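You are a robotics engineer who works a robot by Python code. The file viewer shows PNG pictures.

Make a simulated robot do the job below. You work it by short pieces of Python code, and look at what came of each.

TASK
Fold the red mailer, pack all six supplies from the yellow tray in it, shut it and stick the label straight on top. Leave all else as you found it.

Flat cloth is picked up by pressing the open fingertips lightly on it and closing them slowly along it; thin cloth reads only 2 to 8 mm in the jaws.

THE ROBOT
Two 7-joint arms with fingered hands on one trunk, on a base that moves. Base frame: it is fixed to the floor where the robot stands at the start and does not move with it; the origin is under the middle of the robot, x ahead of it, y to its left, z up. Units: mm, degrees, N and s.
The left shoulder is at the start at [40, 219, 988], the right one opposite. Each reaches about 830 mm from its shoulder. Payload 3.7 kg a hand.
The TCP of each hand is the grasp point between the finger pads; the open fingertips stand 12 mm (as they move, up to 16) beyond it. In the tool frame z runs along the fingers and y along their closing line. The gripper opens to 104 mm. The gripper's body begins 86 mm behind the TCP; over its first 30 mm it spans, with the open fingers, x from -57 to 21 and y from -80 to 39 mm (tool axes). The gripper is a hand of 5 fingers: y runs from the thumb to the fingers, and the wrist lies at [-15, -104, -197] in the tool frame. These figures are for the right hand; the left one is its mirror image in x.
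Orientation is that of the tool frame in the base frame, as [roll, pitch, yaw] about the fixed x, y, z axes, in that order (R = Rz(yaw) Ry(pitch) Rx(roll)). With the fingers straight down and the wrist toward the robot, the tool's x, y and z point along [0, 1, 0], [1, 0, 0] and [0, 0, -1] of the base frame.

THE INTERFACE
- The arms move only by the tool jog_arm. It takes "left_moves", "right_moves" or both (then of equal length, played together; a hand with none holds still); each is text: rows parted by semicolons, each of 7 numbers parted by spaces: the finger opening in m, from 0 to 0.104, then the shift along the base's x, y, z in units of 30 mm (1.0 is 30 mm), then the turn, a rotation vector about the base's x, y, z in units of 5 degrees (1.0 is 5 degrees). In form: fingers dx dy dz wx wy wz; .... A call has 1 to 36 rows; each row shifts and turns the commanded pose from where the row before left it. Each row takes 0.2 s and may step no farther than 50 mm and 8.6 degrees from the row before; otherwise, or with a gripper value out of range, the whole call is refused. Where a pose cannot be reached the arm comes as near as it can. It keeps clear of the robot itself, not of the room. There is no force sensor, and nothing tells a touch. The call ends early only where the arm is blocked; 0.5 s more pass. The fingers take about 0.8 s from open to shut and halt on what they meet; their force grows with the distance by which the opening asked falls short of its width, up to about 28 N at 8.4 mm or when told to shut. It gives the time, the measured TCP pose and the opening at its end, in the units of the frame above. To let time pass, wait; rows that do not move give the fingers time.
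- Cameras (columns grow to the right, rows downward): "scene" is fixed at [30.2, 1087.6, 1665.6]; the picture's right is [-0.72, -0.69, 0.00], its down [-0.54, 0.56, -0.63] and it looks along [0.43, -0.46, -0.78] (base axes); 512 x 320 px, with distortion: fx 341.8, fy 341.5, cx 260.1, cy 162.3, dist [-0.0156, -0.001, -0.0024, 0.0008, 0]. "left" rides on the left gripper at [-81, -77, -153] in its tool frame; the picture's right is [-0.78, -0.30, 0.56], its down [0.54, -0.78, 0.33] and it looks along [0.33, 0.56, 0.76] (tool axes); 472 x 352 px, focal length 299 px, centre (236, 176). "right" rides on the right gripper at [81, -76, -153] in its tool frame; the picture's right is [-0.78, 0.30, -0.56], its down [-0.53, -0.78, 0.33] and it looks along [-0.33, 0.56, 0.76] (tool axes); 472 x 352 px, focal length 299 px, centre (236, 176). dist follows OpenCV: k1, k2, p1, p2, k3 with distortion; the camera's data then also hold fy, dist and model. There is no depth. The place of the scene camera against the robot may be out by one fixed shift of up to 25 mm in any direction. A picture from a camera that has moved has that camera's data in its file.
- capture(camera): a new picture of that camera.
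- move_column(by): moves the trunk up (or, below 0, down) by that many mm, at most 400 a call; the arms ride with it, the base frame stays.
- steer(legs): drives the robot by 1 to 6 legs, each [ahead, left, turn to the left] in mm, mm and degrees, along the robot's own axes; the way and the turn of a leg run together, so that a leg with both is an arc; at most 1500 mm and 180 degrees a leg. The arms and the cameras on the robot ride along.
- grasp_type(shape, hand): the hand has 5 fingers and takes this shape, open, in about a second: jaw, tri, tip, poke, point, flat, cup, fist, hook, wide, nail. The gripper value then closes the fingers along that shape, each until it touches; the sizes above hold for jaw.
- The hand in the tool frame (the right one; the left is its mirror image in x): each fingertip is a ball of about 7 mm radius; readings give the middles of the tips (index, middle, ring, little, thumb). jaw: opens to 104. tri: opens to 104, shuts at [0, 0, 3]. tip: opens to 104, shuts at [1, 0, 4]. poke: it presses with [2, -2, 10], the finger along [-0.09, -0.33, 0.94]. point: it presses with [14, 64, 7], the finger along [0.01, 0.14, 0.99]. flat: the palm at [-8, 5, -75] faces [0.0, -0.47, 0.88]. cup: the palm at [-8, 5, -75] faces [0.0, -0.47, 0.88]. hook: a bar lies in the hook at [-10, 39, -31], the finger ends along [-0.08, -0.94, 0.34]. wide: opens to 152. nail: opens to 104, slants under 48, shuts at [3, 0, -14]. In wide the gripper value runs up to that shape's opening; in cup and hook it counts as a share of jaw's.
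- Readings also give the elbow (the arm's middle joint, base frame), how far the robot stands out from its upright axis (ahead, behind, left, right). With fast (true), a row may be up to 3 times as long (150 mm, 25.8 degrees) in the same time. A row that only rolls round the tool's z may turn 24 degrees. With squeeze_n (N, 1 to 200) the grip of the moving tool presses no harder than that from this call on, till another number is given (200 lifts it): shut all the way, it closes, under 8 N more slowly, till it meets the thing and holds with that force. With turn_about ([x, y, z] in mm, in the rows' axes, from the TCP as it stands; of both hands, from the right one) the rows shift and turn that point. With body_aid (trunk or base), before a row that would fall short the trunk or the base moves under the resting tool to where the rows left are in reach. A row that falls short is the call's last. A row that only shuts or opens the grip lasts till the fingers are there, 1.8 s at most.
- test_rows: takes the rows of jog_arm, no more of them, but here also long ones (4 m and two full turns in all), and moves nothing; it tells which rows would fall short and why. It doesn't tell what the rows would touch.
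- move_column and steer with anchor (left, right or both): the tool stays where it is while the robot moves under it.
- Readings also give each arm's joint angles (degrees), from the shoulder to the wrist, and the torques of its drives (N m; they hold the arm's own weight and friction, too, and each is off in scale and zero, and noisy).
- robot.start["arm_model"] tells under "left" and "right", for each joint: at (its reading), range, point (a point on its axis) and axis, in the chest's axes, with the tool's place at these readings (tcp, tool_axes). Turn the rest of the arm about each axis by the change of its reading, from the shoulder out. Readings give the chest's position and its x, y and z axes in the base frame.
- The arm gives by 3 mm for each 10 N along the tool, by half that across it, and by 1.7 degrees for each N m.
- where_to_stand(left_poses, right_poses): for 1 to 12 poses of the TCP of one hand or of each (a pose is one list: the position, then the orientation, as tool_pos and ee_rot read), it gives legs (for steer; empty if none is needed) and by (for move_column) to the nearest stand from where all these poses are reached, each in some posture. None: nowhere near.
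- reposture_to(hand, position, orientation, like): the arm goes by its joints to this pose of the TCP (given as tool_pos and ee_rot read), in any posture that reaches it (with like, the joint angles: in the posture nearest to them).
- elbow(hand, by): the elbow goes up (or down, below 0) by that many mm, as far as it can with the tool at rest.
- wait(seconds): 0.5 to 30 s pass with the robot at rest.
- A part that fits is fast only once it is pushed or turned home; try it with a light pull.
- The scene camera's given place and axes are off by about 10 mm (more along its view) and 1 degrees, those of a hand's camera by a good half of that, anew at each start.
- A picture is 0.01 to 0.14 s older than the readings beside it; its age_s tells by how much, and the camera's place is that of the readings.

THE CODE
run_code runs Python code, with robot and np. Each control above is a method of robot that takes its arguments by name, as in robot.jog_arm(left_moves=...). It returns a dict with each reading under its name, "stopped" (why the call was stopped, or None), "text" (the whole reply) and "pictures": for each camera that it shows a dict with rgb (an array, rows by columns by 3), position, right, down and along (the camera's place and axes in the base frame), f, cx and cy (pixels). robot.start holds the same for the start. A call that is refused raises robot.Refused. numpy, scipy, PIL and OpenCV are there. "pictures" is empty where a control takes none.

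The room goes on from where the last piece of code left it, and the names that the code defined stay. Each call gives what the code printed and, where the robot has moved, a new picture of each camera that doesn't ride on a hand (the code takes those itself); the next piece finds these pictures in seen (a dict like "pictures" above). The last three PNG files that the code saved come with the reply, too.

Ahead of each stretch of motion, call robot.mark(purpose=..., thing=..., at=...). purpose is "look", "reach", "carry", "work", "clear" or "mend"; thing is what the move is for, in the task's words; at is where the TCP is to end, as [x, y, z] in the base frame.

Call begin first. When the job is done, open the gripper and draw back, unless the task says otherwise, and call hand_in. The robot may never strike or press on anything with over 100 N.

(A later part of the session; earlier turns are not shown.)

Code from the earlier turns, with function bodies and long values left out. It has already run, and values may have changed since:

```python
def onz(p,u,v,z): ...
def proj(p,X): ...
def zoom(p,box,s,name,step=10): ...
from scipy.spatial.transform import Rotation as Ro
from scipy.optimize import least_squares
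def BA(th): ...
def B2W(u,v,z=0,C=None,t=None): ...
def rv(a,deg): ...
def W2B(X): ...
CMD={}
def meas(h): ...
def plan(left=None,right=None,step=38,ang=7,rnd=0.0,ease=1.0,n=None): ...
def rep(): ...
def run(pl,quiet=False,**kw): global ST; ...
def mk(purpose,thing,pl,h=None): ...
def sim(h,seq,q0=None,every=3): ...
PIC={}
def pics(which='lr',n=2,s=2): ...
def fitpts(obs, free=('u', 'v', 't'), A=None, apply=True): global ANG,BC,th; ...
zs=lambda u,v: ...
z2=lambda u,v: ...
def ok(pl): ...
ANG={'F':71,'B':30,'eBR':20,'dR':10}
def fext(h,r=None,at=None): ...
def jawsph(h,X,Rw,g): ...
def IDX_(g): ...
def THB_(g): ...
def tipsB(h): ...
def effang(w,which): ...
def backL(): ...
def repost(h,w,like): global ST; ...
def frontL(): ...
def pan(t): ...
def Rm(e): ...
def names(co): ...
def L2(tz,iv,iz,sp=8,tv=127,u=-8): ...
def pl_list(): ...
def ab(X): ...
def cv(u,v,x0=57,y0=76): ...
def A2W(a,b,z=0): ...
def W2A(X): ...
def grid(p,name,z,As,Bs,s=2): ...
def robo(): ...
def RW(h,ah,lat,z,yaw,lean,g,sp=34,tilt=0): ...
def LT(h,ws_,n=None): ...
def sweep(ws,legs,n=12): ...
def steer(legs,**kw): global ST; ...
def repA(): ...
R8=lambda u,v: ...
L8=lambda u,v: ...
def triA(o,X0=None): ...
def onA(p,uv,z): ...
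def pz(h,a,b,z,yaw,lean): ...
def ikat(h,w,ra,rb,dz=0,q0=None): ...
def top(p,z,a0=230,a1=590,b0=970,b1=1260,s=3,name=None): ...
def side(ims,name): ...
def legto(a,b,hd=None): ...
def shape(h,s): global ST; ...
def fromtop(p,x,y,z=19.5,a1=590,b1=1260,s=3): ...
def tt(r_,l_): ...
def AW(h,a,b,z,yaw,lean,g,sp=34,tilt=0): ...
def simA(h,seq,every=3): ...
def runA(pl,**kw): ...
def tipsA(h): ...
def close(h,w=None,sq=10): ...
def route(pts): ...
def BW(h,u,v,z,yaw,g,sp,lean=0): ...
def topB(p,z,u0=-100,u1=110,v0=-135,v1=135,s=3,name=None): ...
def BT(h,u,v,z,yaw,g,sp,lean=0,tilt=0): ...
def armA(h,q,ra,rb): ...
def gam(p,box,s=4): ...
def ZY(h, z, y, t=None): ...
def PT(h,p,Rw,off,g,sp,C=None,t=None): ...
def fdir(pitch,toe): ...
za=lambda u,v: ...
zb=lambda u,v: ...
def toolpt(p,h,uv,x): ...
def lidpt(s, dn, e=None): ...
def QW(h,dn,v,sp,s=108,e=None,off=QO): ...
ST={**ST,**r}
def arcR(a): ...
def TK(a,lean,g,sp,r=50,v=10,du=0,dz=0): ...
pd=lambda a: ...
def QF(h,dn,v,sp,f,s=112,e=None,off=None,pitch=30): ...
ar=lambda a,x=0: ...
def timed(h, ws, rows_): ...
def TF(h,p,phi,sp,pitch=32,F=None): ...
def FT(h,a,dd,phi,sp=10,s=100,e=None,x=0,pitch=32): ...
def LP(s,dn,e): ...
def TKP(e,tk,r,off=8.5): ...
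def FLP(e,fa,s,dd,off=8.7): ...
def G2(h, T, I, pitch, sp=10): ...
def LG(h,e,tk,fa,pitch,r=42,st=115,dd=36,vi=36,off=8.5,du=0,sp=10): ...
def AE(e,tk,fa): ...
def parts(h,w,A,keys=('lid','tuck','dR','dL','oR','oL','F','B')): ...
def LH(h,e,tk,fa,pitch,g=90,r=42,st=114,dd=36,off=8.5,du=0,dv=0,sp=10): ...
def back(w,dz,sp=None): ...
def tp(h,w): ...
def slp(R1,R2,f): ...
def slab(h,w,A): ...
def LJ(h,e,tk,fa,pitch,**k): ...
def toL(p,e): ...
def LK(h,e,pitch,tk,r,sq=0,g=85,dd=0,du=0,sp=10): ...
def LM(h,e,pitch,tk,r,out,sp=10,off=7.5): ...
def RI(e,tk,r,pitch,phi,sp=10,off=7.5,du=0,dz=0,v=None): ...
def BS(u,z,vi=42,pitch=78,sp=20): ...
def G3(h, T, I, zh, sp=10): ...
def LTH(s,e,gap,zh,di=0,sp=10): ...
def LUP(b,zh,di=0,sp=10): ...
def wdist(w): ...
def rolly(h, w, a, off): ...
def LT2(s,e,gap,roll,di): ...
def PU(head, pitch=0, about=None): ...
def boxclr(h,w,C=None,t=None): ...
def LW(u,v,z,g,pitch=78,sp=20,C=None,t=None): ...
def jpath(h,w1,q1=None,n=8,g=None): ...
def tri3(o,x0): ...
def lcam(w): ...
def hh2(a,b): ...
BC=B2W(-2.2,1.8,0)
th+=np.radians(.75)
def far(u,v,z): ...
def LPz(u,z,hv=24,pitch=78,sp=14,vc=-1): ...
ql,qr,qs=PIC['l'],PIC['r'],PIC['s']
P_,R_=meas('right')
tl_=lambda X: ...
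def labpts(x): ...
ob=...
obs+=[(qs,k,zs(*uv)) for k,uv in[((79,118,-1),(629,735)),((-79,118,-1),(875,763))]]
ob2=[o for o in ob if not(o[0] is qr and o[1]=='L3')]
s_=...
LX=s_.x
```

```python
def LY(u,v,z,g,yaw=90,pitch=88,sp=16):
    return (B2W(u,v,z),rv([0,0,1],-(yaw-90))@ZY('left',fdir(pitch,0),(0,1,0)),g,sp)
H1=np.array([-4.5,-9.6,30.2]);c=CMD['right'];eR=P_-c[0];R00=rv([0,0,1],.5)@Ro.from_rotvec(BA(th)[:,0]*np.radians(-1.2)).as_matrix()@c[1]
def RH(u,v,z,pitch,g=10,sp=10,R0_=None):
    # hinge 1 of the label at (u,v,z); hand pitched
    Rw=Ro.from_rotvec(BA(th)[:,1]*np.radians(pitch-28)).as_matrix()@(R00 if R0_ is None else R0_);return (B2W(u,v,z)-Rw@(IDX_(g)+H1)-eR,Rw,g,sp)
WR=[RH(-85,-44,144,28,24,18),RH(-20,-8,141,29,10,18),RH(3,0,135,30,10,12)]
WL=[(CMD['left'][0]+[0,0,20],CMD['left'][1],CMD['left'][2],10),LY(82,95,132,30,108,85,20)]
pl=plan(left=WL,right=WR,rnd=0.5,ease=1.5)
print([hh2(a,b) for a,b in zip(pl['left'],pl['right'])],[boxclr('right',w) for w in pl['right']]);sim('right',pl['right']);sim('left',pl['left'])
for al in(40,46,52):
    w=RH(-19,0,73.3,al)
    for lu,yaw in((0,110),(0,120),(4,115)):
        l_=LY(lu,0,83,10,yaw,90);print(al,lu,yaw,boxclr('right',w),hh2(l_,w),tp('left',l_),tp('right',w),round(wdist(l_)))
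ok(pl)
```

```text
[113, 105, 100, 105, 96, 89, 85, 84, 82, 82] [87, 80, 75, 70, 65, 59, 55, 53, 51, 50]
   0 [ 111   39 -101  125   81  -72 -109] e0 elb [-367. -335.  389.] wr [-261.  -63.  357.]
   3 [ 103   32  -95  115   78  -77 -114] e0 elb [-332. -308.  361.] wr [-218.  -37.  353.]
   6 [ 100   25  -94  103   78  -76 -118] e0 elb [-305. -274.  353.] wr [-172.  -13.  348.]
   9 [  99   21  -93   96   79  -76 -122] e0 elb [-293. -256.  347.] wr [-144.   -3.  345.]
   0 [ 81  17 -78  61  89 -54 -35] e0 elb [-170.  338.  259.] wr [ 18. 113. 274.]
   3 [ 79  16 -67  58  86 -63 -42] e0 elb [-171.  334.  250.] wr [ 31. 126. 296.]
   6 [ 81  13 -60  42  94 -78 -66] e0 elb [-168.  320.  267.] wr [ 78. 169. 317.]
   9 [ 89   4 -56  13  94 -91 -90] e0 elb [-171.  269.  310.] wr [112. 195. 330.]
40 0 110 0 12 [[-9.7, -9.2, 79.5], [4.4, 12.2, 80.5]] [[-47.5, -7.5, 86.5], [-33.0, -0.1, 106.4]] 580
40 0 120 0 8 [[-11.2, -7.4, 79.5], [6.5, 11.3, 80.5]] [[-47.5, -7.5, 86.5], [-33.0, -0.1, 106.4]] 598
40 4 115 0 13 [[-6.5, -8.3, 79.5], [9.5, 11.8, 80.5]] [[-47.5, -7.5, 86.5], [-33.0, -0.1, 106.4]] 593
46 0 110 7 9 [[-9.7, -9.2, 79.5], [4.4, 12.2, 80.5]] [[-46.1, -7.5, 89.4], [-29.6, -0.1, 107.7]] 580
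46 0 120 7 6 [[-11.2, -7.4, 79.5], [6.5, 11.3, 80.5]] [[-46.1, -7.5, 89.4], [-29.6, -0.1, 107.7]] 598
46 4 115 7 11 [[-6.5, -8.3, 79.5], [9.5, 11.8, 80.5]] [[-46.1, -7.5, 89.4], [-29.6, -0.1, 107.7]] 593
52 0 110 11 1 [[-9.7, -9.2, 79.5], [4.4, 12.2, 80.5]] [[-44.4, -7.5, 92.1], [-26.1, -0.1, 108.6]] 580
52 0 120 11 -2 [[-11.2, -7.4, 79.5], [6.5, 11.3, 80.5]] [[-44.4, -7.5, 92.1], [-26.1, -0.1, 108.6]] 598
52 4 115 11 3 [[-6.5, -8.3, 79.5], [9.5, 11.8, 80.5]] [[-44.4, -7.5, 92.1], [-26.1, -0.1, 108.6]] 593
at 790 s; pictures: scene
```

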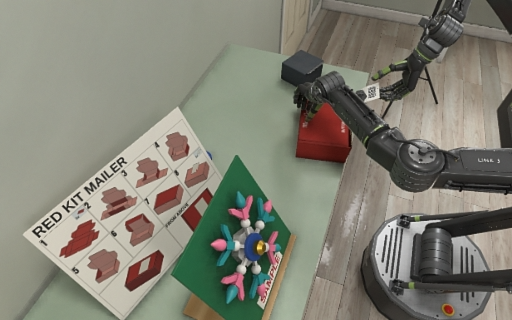

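```python
NM=['idx']*10+['mid']*10+['ring']*10+['lit']*10+['thbD']*5+['thenar']*5+['palmA']*5+['palmB']*5+['palmC']*5+['heel']*5+['fore']*5+['cam']
def hh3(a,b,n=4):
    A=jawsph('left',*a[:3]);B_=jawsph('right',*b[:3]);o={}
    for i,(p,r) in enumerate(A):
        for j,(q,s) in enumerate(B_):
            k=NM[i]+'/'+NM[j];o[k]=min(o.get(k,1e9),np.linalg.norm(p-q)-r-s)
    return [(k,round(v)) for k,v in sorted(o.items(),key=lambda kv:kv[1])[:n]]
for al,gr in((44,10),(44,4)):
    w=RH(-19,0,73.3,al,gr)
    for lu,g_,yaw,p_ in((2,10,105,90),(2,10,105,96),(2,36,105,92),(2,36,95,96),(2,10,95,100)):
        l_=LY(lu,0,83,g_,yaw,p_);print(al,gr,(lu,g_,yaw,p_),hh3(l_,w),tp('left',l_),round(wdist(l_)),parts('left',l_,ANG,keys=('lid',))['mid'])
WL=[WL[0],LY(72,98,130,30,98,78,20)];pl=plan(left=WL,right=WR,rnd=0.5,ease=1.5);sim('left',pl['left']);print([hh2(a,b) for a,b in zip(pl['left'],pl['right'])]);ok(pl)
```

```text
44 10 (2, 10, 105, 90) [('idx/thbD', 15), ('palmA/thenar', 16), ('palmA/thbD', 18), ('idx/idx', 23)] [[-6.9, -10.0, 79.5], [5.4, 12.6, 80.5]] 573 1
44 10 (2, 10, 105, 96) [('idx/thbD', 15), ('palmA/thenar', 23), ('idx/idx', 24), ('palmA/thbD', 25)] [[-7.2, -10.0, 80.1], [5.1, 12.6, 80.5]] 593 -1
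44 10 (2, 36, 105, 92) [('palmA/thenar', 18), ('idx/thbD', 20), ('palmA/thbD', 21), ('idx/idx', 24)] [[-10.4, -22.6, 79.7], [8.6, 25.1, 80.5]] 579 0
44 10 (2, 36, 95, 96) [('idx/thbD', 25), ('palmA/thenar', 27), ('palmA/thbD', 28), ('idx/idx', 29)] [[-6.5, -24.4, 80.1], [4.0, 25.9, 80.5]] 574 -1
44 10 (2, 10, 95, 100) [('idx/thbD', 19), ('thbD/thbD', 23), ('idx/idx', 26), ('thenar/thbD', 28)] [[-5.5, -11.4, 80.6], [2.7, 13.0, 80.5]] 587 -1
44 4 (2, 10, 105, 90) [('idx/thbD', 16), ('palmA/thenar', 19), ('idx/idx', 23), ('palmA/thbD', 23)] [[-6.9, -10.0, 79.5], [5.4, 12.6, 80.5]] 573 1
44 4 (2, 10, 105, 96) [('idx/thbD', 17), ('idx/idx', 24), ('palmA/thenar', 27), ('thbD/thbD', 28)] [[-7.2, -10.0, 80.1], [5.1, 12.6, 80.5]] 593 -1
44 4 (2, 36, 105, 92) [('idx/thbD', 21), ('palmA/thenar', 22), ('idx/idx', 24), ('palmA/thbD', 26)] [[-10.4, -22.6, 79.7], [8.6, 25.1, 80.5]] 579 0
44 4 (2, 36, 95, 96) [('idx/thbD', 26), ('idx/idx', 29), ('palmA/thenar', 31), ('thbD/thbD', 32)] [[-6.5, -24.4, 80.1], [4.0, 25.9, 80.5]] 574 -1
44 4 (2, 10, 95, 100) [('idx/thbD', 20), ('thbD/thbD', 26), ('idx/idx', 26), ('idx/mid', 32)] [[-5.5, -11.4, 80.6], [2.7, 13.0, 80.5]] 587 -1
   0 [ 81  17 -78  61  89 -54 -35] e0 elb [-170.  338.  259.] wr [ 18. 113. 274.]
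   3 [ 78  17 -68  61  84 -62 -39] e0 elb [-171.  340.  249.] wr [ 24. 126. 295.]
   6 [ 78  20 -62  59  89 -70 -53] e0 elb [-172.  359.  251.] wr [ 45. 172. 313.]
   9 [ 79  22 -60  56  93 -76 -63] e0 elb [-173.  370.  259.] wr [ 60. 205. 326.]
[113, 105, 99, 99, 92, 83, 77, 76, 77, 77]
at 790 s; pictures: scene
```

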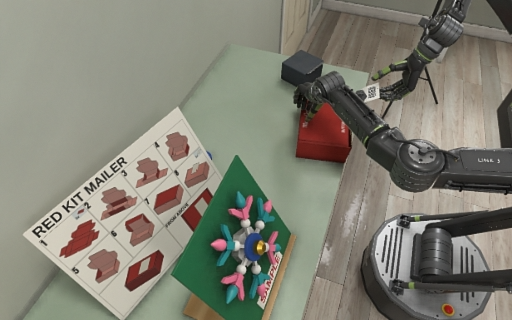

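```python
mk('mend','label',pl,'right');run(pl);print(ST['right_fingertips']);pics('lr',3);ql,qr=PIC['l'],PIC['r']
zoom(qr,(120,160,290,280),7,'c.png',10)
```

```text
t 792.2
left jaw tcpB [ 73.4  99.  130.2] err [1.4 1.  0.2] [-0.2  0.2  0.2] w 31.5 idx [ 65.6  77.7 124.8] thb [ 77.2 122.  127.5] q [ 87  25 -77  57 107 -69 -63] elb [-170.  386.  293.]
right jaw tcpB [-25.2  -0.3 153.7] err [-0.3  0.9 -1.5] [-0.2  0.1 -0.1] w 11.5 idx [-28.3  -7.1 143.4] thb [-23.7  -1.8 156.4] q [ 113   18 -112   97   90  -62 -120] elb [-304. -241.  414.]
[[6.3, 10.9, 1.8], [-10.6, 12.0, 3.6], [-27.0, 8.6, 1.0], [-41.9, 11.0, -12.7], [1.7, -3.0, -0.2]]
at 792 s; pictures: scene, left.png, right.png, c.png
```

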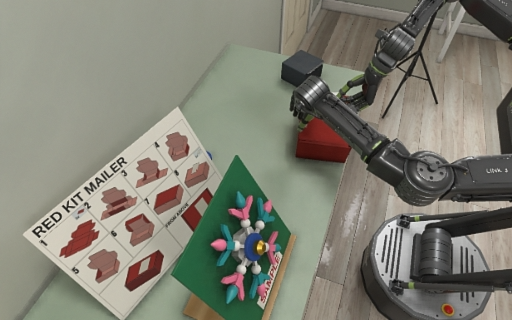

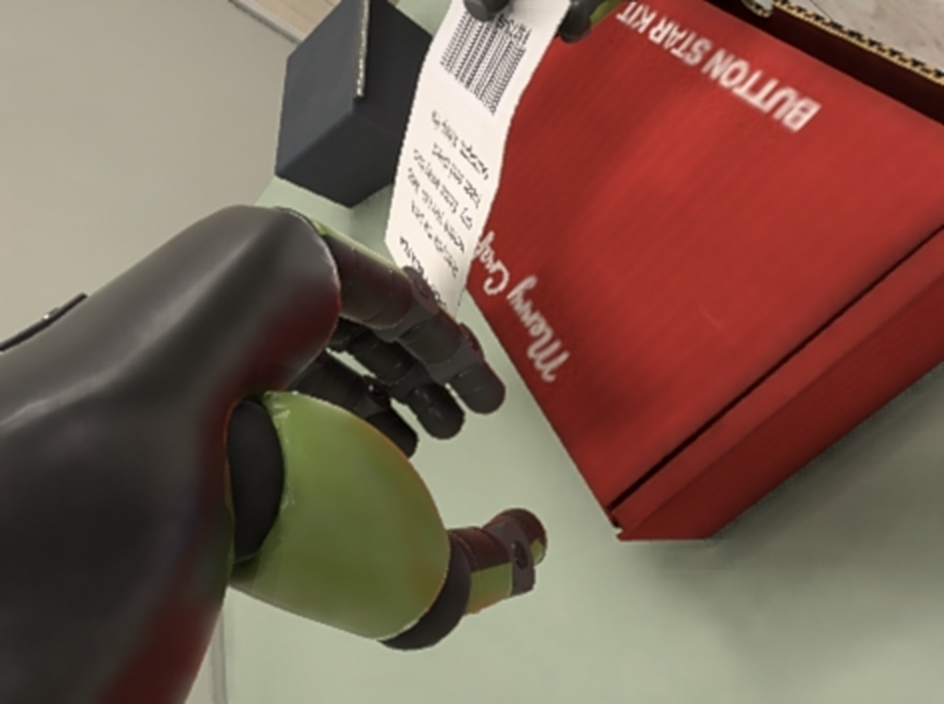

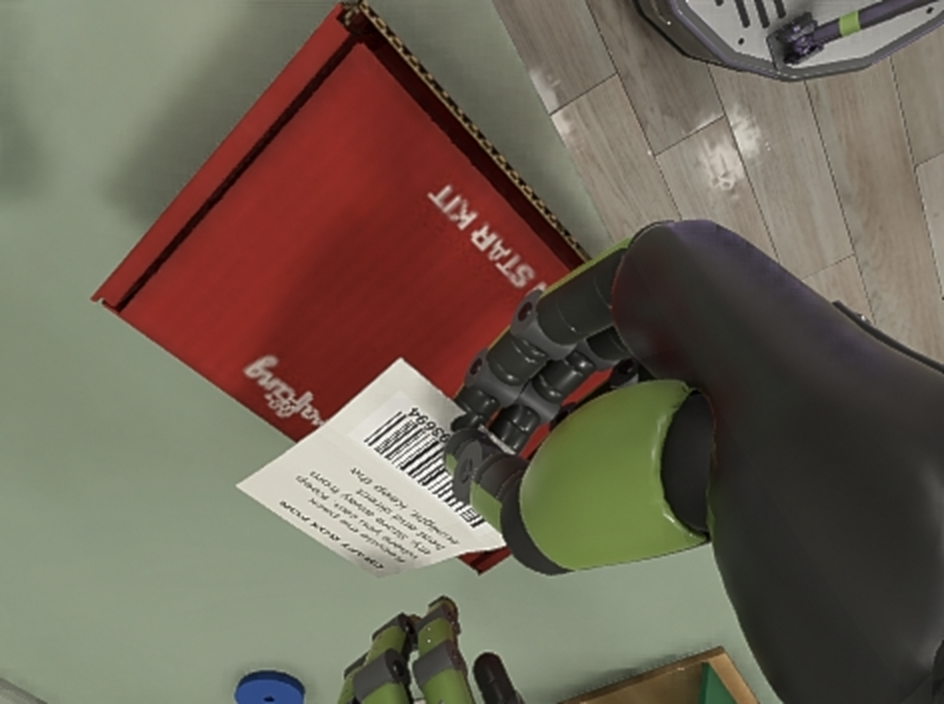

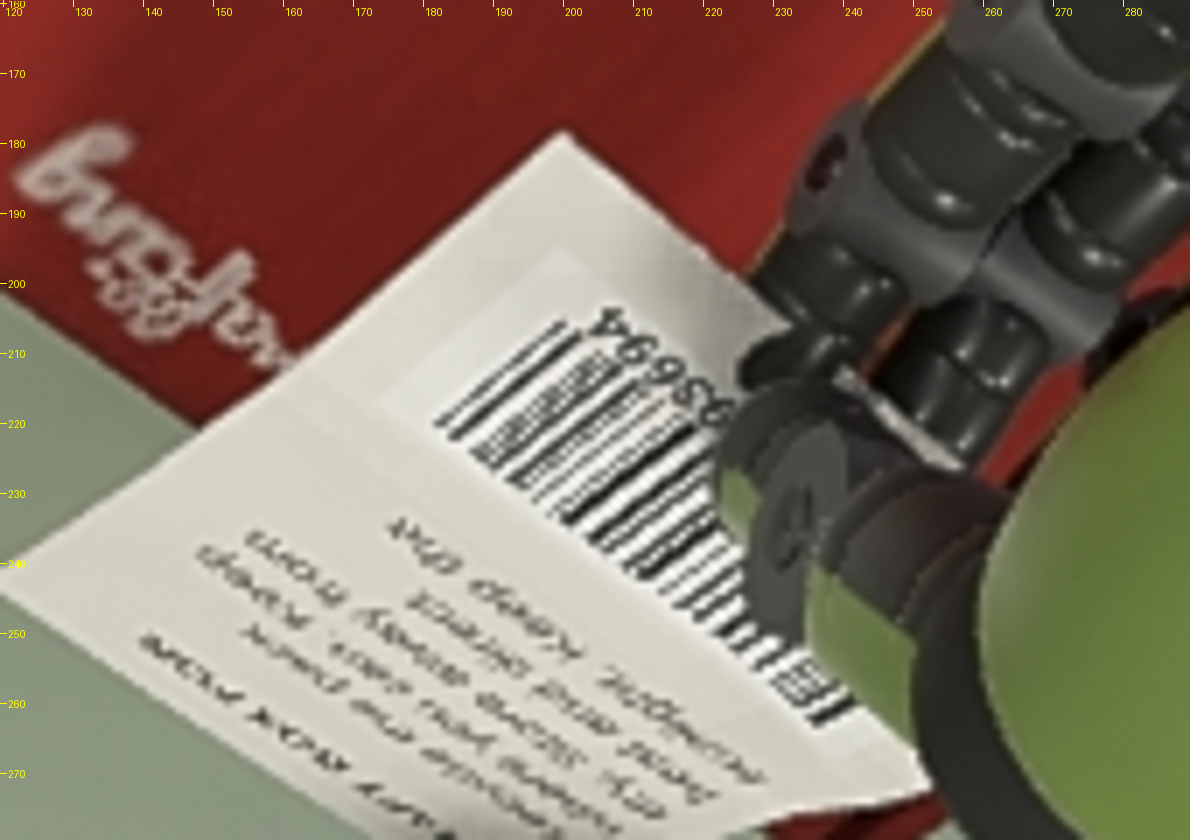

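```python
P_,R_=meas('right')
zoom(ql,(170,0,330,200),5,'a.png',10);zoom(qr,(100,160,290,310),6,'b.png',10)
ob=[(qr,'R0',(199.7,178.2)),(qr,'R3',z2(236,486)),(qr,'L3',z2(378,576)),(ql,'R3',z2(385,244))]
X,r_=tri3([(qr,z2(236,486)),(ql,z2(385,244))],B2W(60,-38,110));print(W2B(X).round(1),r_)
for k,o,x0 in(('wBL',[(ql,z2(619,540)),(qr,z2(478,574))],(79,118,72)),):
    X,r_=tri3(o,B2W(*x0));print(k,W2B(X).round(1),r_)
im1=topB(ql,73,-100,100,-130,130,s=3);im2=topB(qr,73,-100,100,-130,130,s=3);side([im1,im2],'c.png')
```

```text
[ 77.6 -29.9 114.1] [ 0.7 -0.8 -1.2  0.3]
wBL [ 77.7 121.4  70.8] [-0.6  0.2  0.8 -0.7]
at 792 s; pictures: a.png, b.png, c.png
```

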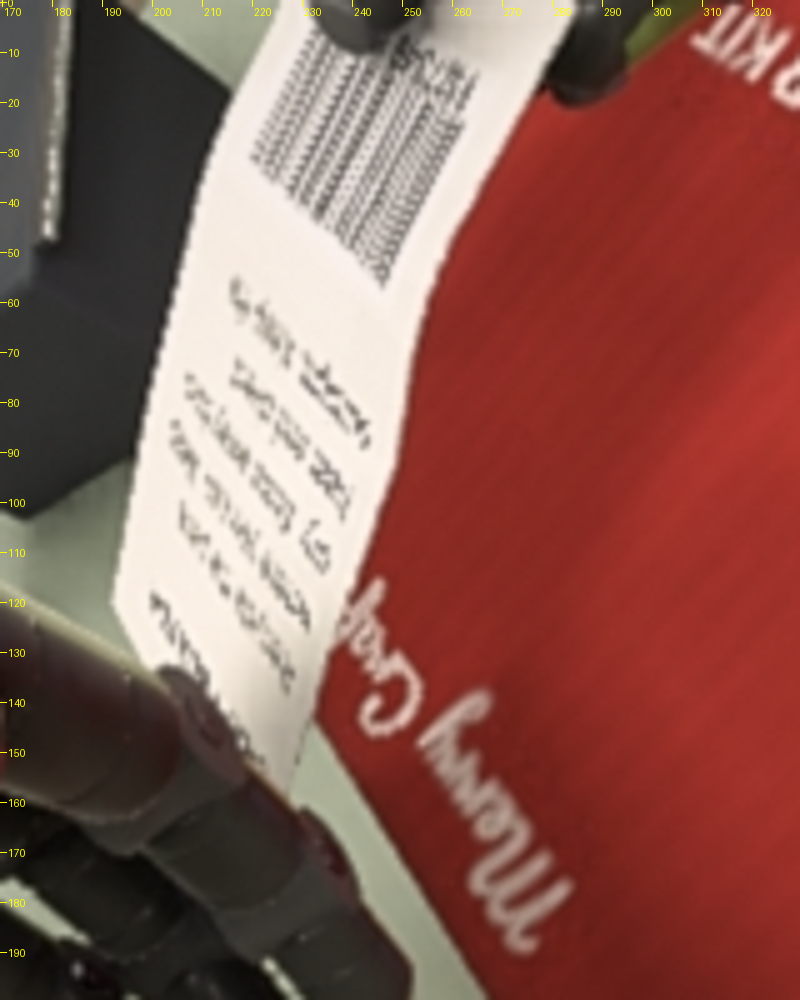

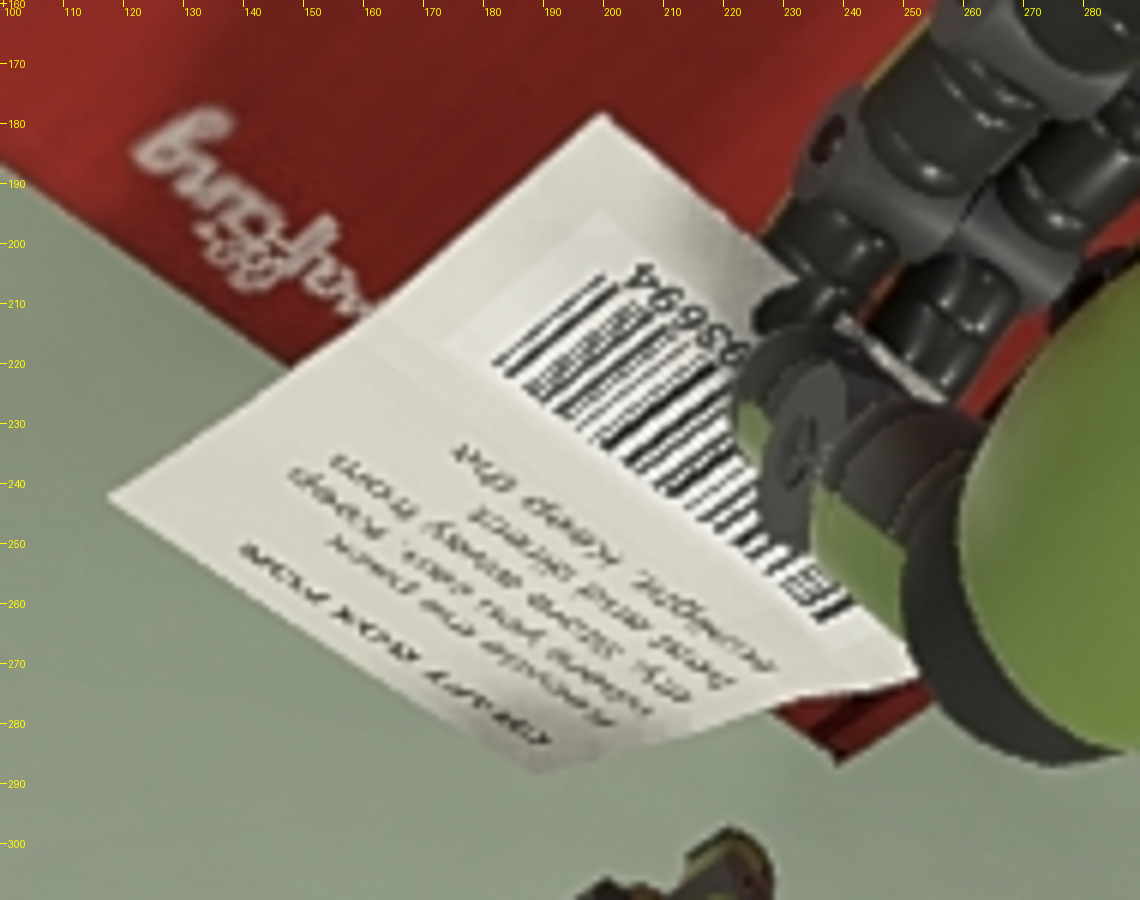

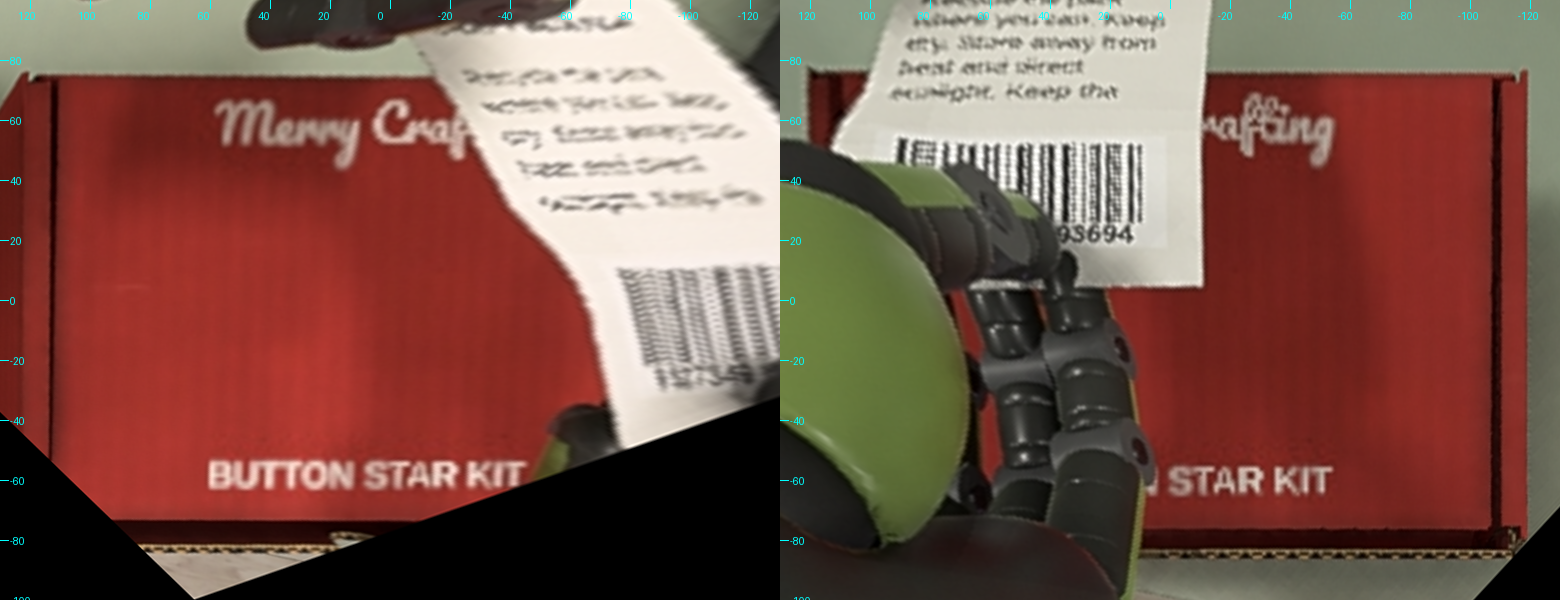

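```python
def segd(uv,Ps):
    uv=np.array(uv,float);best=None
    for a,b in zip(Ps[:-1],Ps[1:]):
        t_=np.clip((uv-a)@(b-a)/((b-a)@(b-a)),0,1);dv=uv-a-t_*(b-a);dd_=np.linalg.norm(dv)*np.sign((b-a)[0]*dv[1]-(b-a)[1]*dv[0])
        if best is None or abs(dd_)<abs(best): best=dd_
    return best
def labfit(pts,edges,x0):
    def res(x):
        L_={k:P_+R_@v for k,v in labpts(x).items()};r=[proj(p,L_[k])-uv for p,k,uv in pts]
        r+=[[segd(uv,[proj(p,L_[s+str(i)]) for i in range(4)])] for p,s,uvs in edges for uv in uvs];return np.concatenate(r)
    s_=least_squares(res,x0,loss='soft_l1');print(s_.x.round(1),s_.fun.round(1));L_={k:W2B(P_+R_@v) for k,v in labpts(s_.x).items()}
    for i in range(4):
        e=L_[f'L{i}']-L_[f'R{i}'];print(i,((L_[f'L{i}']+L_[f'R{i}'])/2).round(1),'yaw',round(np.degrees(np.arctan2(-e[0],e[1])),1),'roll',round(np.degrees(np.arcsin(e[2]/76)),1))
    return s_.x
LX=labfit([(qr,'R0',(199.7,178.2)),(qr,'R3',(117.3,242)),(qr,'L3',(189,288.5)),(ql,'R3',(192.3,120))],[(ql,'R',[(227,0),(216,18),(209,35),(200,72)]),(ql,'L',[(284,0),(277,18),(260,47),(253,66),(249,92),(233,143),(228,157)]),(qr,'R',[(162,211),(181,194)]),(qr,'L',[(228,277),(252,272)])],[-3,5,-3,12,7,4,12,3])
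for z in(72,): print('lidFR',W2B(onz(qr,*z2(360,41),BC[2]+z)).round(1),'lidBR',W2B(onz(qr,*z2(121,311),BC[2]+z)).round(1),'wBR',W2B(onz(qr,*z2(91,298),BC[2]+z)).round(1),'lidBL',W2B(onz(ql,*z2(610,508),BC[2]+z)).round(1),W2B(onz(ql,*z2(940,226),BC[2]+z)).round(1))
```

```text
[-1.2  6.3 -6.2 21.   2.6  6.  16.4 -8.4] [-0.2  0.5  2.9 -0.7  1.3  0.3 -0.3  0.8 -3.9 -0.5  0.6  4.5  1.5 -0.3
  1.9 -0.4 -3.3 -1.2 -1.5  0.1  0.7 -1.8 -3.9]
0 [-33.9  -0.2 151.4] yaw 3.2 roll 5.0
1 [  3.5   2.4 145.3] yaw 3.2 roll 5.0
2 [ 37.6   5.7 128.8] yaw 3.2 roll 5.0
3 [ 73.8   8.6 117.5] yaw 3.2 roll 5.0
lidFR [ -75.9 -106.8   72. ] lidBR [  73.4 -107.5   72. ] wBR [  76.8 -119.2   72. ] lidBL [ 73.  111.6  72. ] [-53.  112.4  72. ]
at 792 s; pictures: none, as the robot has not moved
```

```python
BC=B2W(-1.2,1.5,0);c=CMD['right'];eR=P_-c[0];L_=labpts(LX);H1t=(L_['L1']+L_['R1'])/2;print(H1t.round(1))
R01=rv([0,0,1],-3.8)@Ro.from_rotvec(BA(th)[:,0]*np.radians(-3)).as_matrix()@c[1]
def RH2(u,v,z,dp,sp=8): Rw=Ro.from_rotvec(BA(th)[:,1]*np.radians(dp)).as_matrix()@R01;return (B2W(u,v,z)-Rw@H1t-eR,Rw,10,sp)
WR=[RH2(-6,0,119,9,9),RH2(-11.5,0,99,15,7),RH2(-14.5,0,81.5,18,6)]
print([W2B(w[0]+w[1]@np.array([0,4.5,0])+eR).round(1) for w in WR],[boxclr('right',w) for w in WR])
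pl=plan(right=WR,rnd=0.4,ease=1.5);sim('right',pl['right']);ok(pl);mk('mend','label',pl);run(pl);print(ST['right_fingertips']);pics('lr',3);ql,qr=PIC['l'],PIC['r']
im1=topB(ql,73,-100,100,-130,130,s=3);im2=topB(qr,73,-100,100,-130,130,s=3);side([im1,im2],'a.png')
```

```text
[ 1.2 -7.2 29.2]
[array([-36. ,  -0.7, 128.5]), array([-40.3,  -0.7, 111.6]), array([-42.7,  -0.7,  95.5])] [35, 22, 8]
   0 [ 104   20 -100   96   84  -72 -121] e0 elb [-291. -252.  373.] wr [-140.   -2.  344.]
   3 [  99   16  -95   89   87  -82 -122] e0 elb [-277. -232.  348.] wr [-118.   14.  338.]
   6 [  97   14  -95   84   90  -85 -126] e0 elb [-272. -223.  337.] wr [-100.   14.  327.]
   9 [  95   14  -95   82   91  -85 -127] e0 elb [-269. -220.  330.] wr [-93.  14. 317.]
t 795.2
left jaw tcpB [ 74.2  97.4 129.8] err [ 1.   0.9 -0.2] [0.  0.2 0.2] w 31.5 idx [ 66.4  76.1 124.3] thb [ 77.9 120.4 127.2] q [ 87  25 -77  57 107 -69 -63] elb [-168.  384.  293.]
right jaw tcpB [-39.1  -2.3 100.1] err [-0.1 -1.   0.1] [0.1 0.1 0. ] w 9.9 idx [-45.2  -9.   88.8] thb [-27.   -1.1 106.2] q [ 107   11 -111   82  105  -73 -129] elb [-281. -207.  386.]
[[6.0, 12.5, 4.2], [-10.9, 12.2, 4.3], [-27.6, 13.9, 0.7], [-42.9, 13.0, -12.2], [-0.1, -13.2, 3.5]]
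at 795 s; pictures: scene, left.png, right.png, a.png
```

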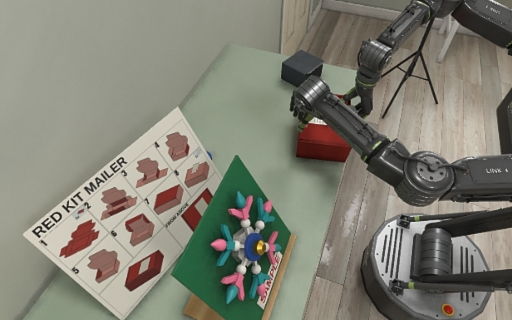

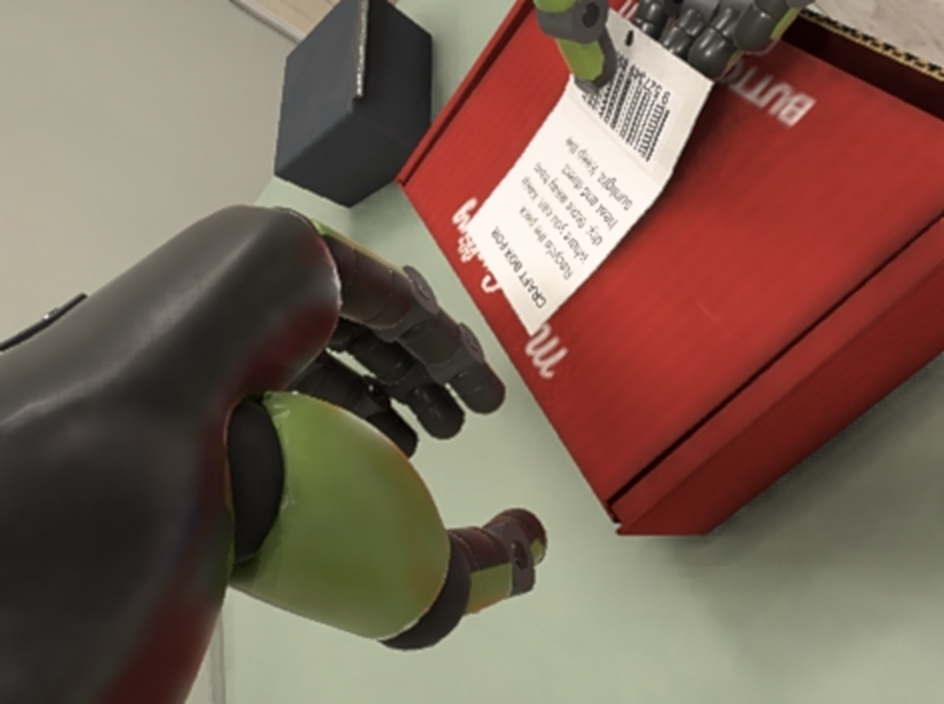

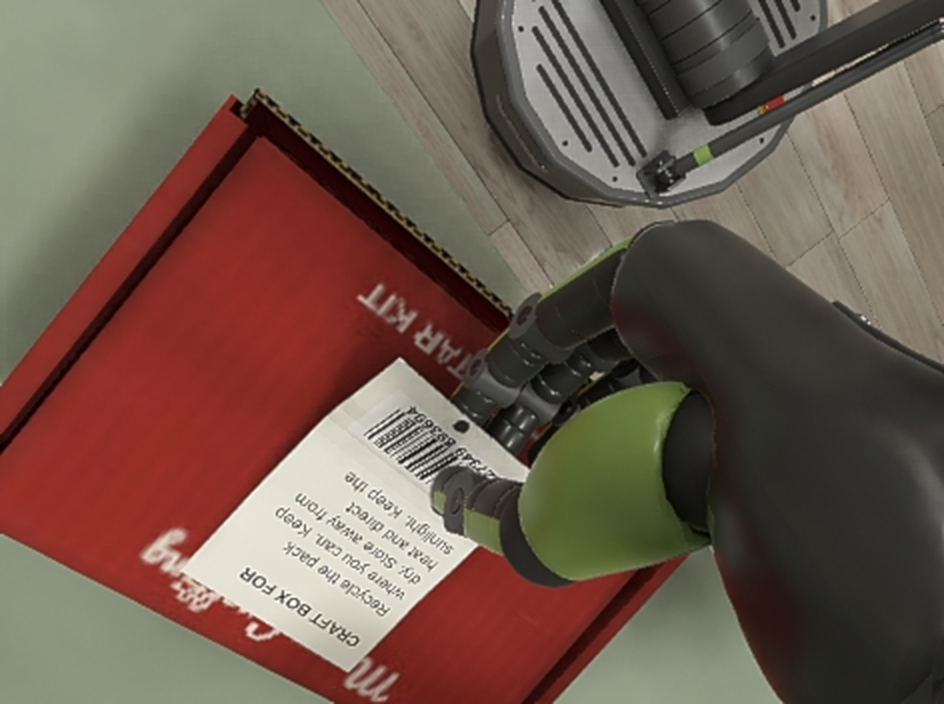

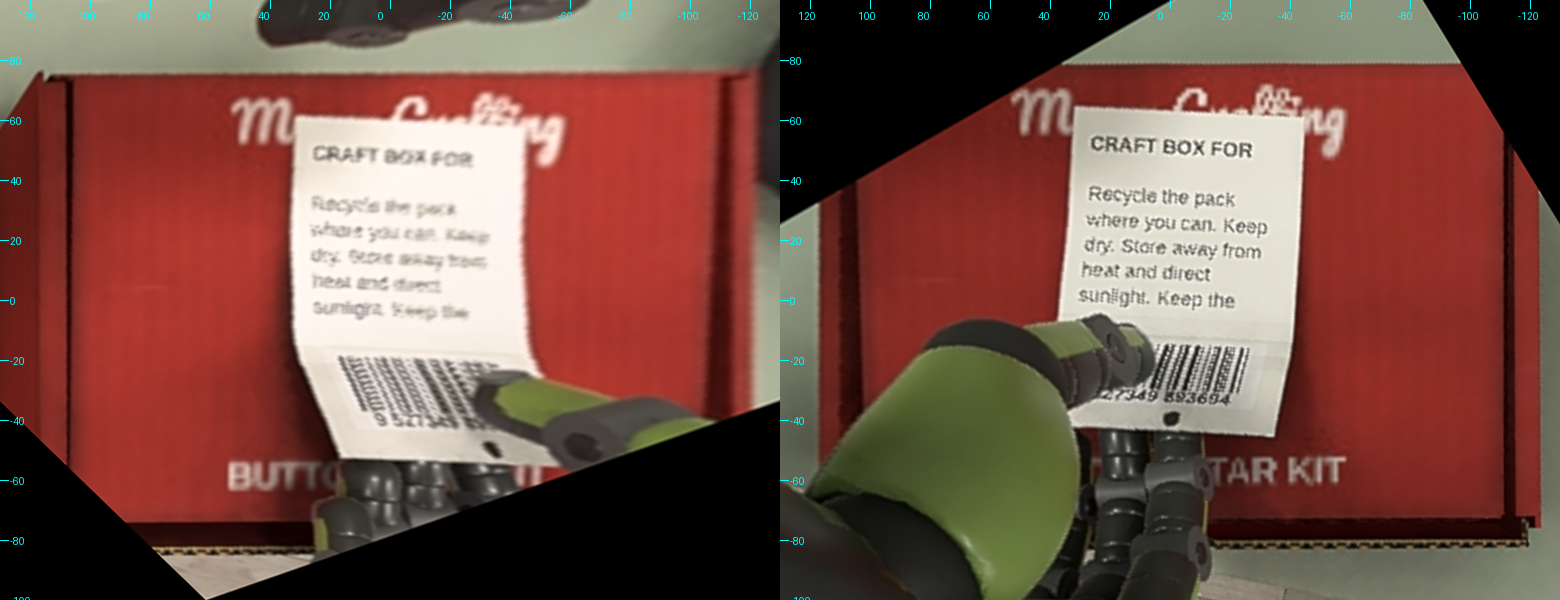

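```python
c=CMD['right'];pv=c[0]+c[1]@IDX_(10);Qz=rv([0,0,1],2.8);w1=(pv+Qz@(c[0]-pv)+BA(th)@[-1.5,-1,0],Qz@c[1],10,10);w2=(w1[0]+[0,0,-.3],w1[1],10,10)
hold=LY(3,-2,76.5,6,95,96,10)
WL=[LY(34,34,124,14,96,90),LY(8,0,100,6,95,96),hold]
print(tp('left',hold),hh3(hold,w2))
pl=plan(left=timed('left',WL,[3.5,2.5,4]),right=timed('right',[w1,w2],[3,7]),rnd=0.4)
print([hh2(a,b) for a,b in zip(pl['left'],pl['right'])]);sim('left',pl['left']);ok(pl)
mk('work','label',pl,'left');run(pl);print(fext('left').round(1),fext('right').round(1),tipsB('left'),ST['right_fingertips']);pics('lr',2);ql,qr=PIC['l'],PIC['r']
im1=topB(ql,73,-100,100,-130,130,s=3);im2=topB(qr,73,-100,100,-130,130,s=3);side([im1,im2],'a.png')
```

```text
[[-4.2, -11.4, 73.6], [3.7, 9.0, 74.0]] [('thbD/thbD', 21), ('idx/thbD', 21), ('thenar/thbD', 22), ('cam/fore', 23)]
[89, 74, 60, 45, 30, 19, 17, 17, 19, 20, 21]
   0 [ 84  23 -71  56 102 -72 -61] e0 elb [-166.  373.  278.] wr [ 61. 194. 326.]
   3 [ 82  14 -65  50  98 -79 -53] e0 elb [-163.  321.  268.] wr [ 60. 137. 320.]
   6 [ 79   8 -64  46  97 -79 -49] e0 elb [-167.  292.  253.] wr [ 52. 101. 292.]
   9 [ 77   9 -64  48  96 -78 -49] e0 elb [-169.  294.  241.] wr [ 48.  99. 274.]
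   10 [ 77   9 -64  48  96 -78 -49] e0 elb [-170.  294.  239.] wr [ 48.  99. 271.]
t 798.7
left jaw tcpB [ 5.  -3.8 83.7] err [ 2.  -1.8  7.2] [-0.4 -0.6 -0.1] w 5.1 idx [ -2.4 -12.5  80.3] thb [ 6.2  6.3 81.1] q [ 83  10 -79  47 110 -72 -51] elb [-166.  303.  270.]
right jaw tcpB [-42.4  -2.7 100.3] err [-1.6 -0.7  0.6] [ 0.   0.3 -0.2] w 10.4 idx [-47.7  -9.   90.8] thb [-30.3  -0.9 106.4] q [ 106   12 -111   83  104  -73 -132] elb [-282. -209.  386.]
[ 0.6  0.5 14.3] [-0.   0.6 -0.4] [[ -2.4 -12.5  80.3]
 [ 14.8 -13.1  78.9]
 [ 30.4 -17.3  80.7]
 [ 47.2 -20.6  92.2]
 [  6.2   6.3  81.1]] [[5.4, 10.9, 3.3], [-10.9, 12.2, 4.3], [-27.6, 13.9, 0.7], [-42.9, 13.0, -12.2], [-0.1, -13.2, 3.5]]
at 799 s; pictures: scene, left.png, right.png, a.png
```

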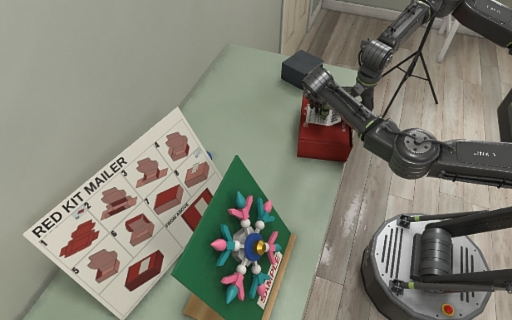

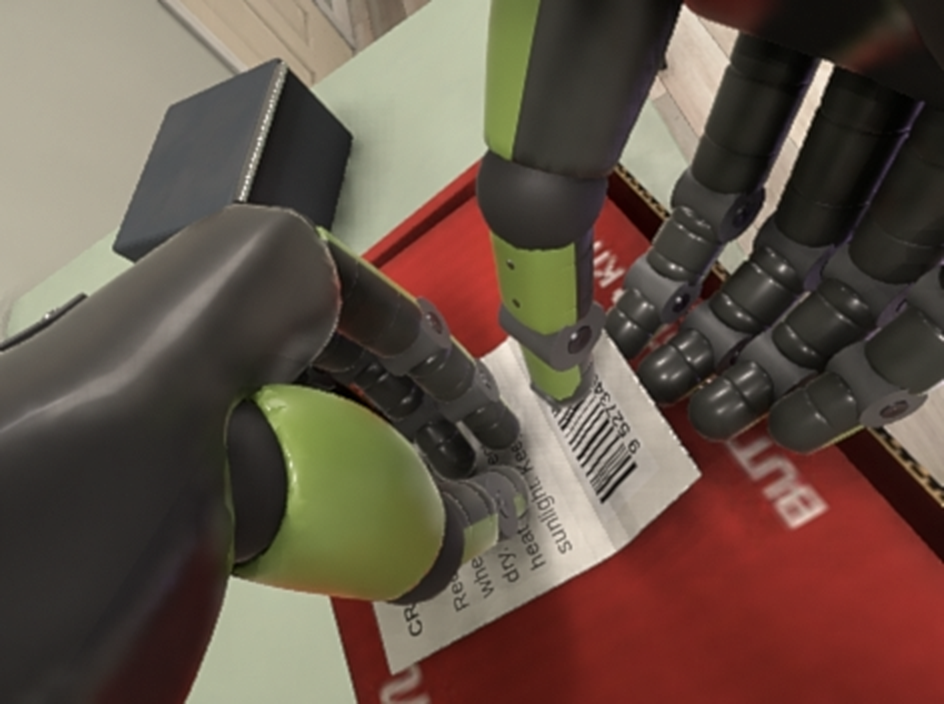

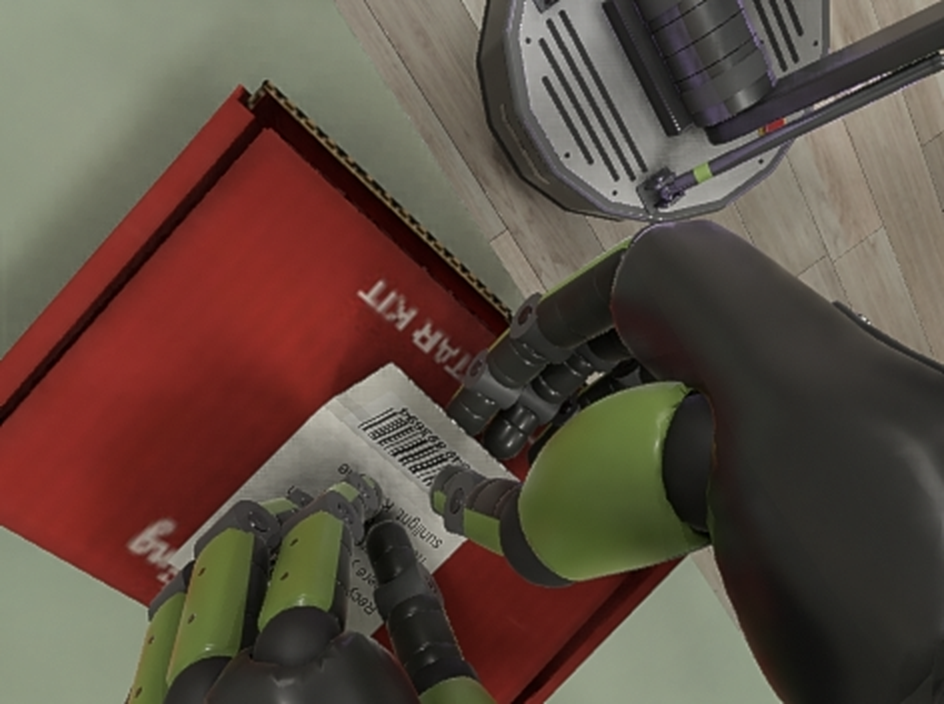

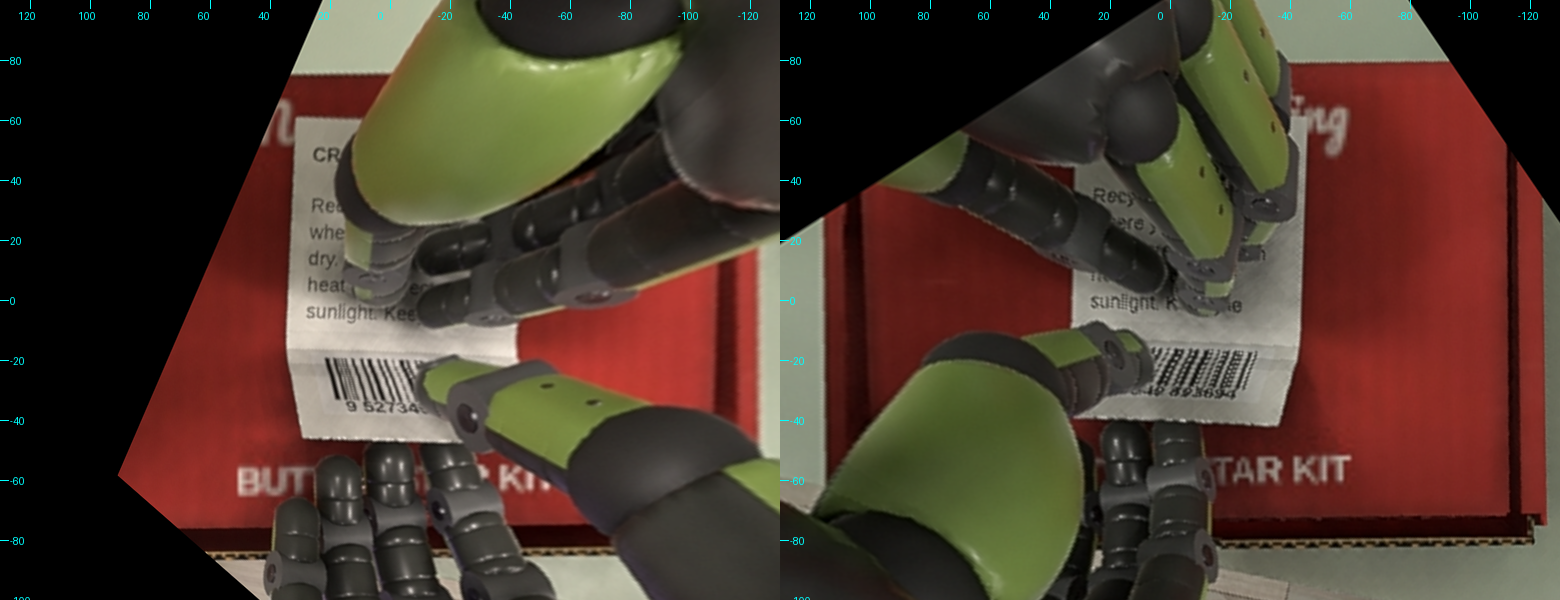

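```python
c=CMD['right'];WR=[(c[0]+BA(th)@[-14,0,-1.5],c[1],10,3.5)]
pl=plan(right=WR,rnd=0);print([boxclr('right',w) for w in pl['right']]);ok(pl);mk('clear','label',pl);run(pl);print(fext('left').round(1),fext('right').round(1),ST['right_fingertips']);pics('lr',2)
```

```text
[7, 7, 7, 6, 6, 6]
t 800.4
left jaw tcpB [ 5.7 -1.8 84.5] err [2.7 0.2 8. ] [-0.2 -0.5  0. ] w 6.9 idx [ -1.6 -11.9  81.5] thb [ 6.9 11.4 81.5] q [ 83  10 -79  47 110 -72 -51] elb [-166.  303.  270.]
right jaw tcpB [-55.6  -1.4  98.8] err [-0.7  0.5  0.6] [-0.1  0.2 -0.2] w 10.3 idx [-60.7  -8.8  88.5] thb [-43.5   0.3 104.9] q [ 107   13 -111   87  104  -73 -129] elb [-282. -214.  388.]
[ 0.4  2.9 15.5] [-0.7  0.7  0.9] [[6.4, 11.4, 3.9], [-10.9, 12.2, 4.3], [-27.6, 13.9, 0.7], [-42.9, 13.0, -12.2], [-0.1, -13.2, 3.5]]
at 800 s; pictures: scene, left.png, right.png
```

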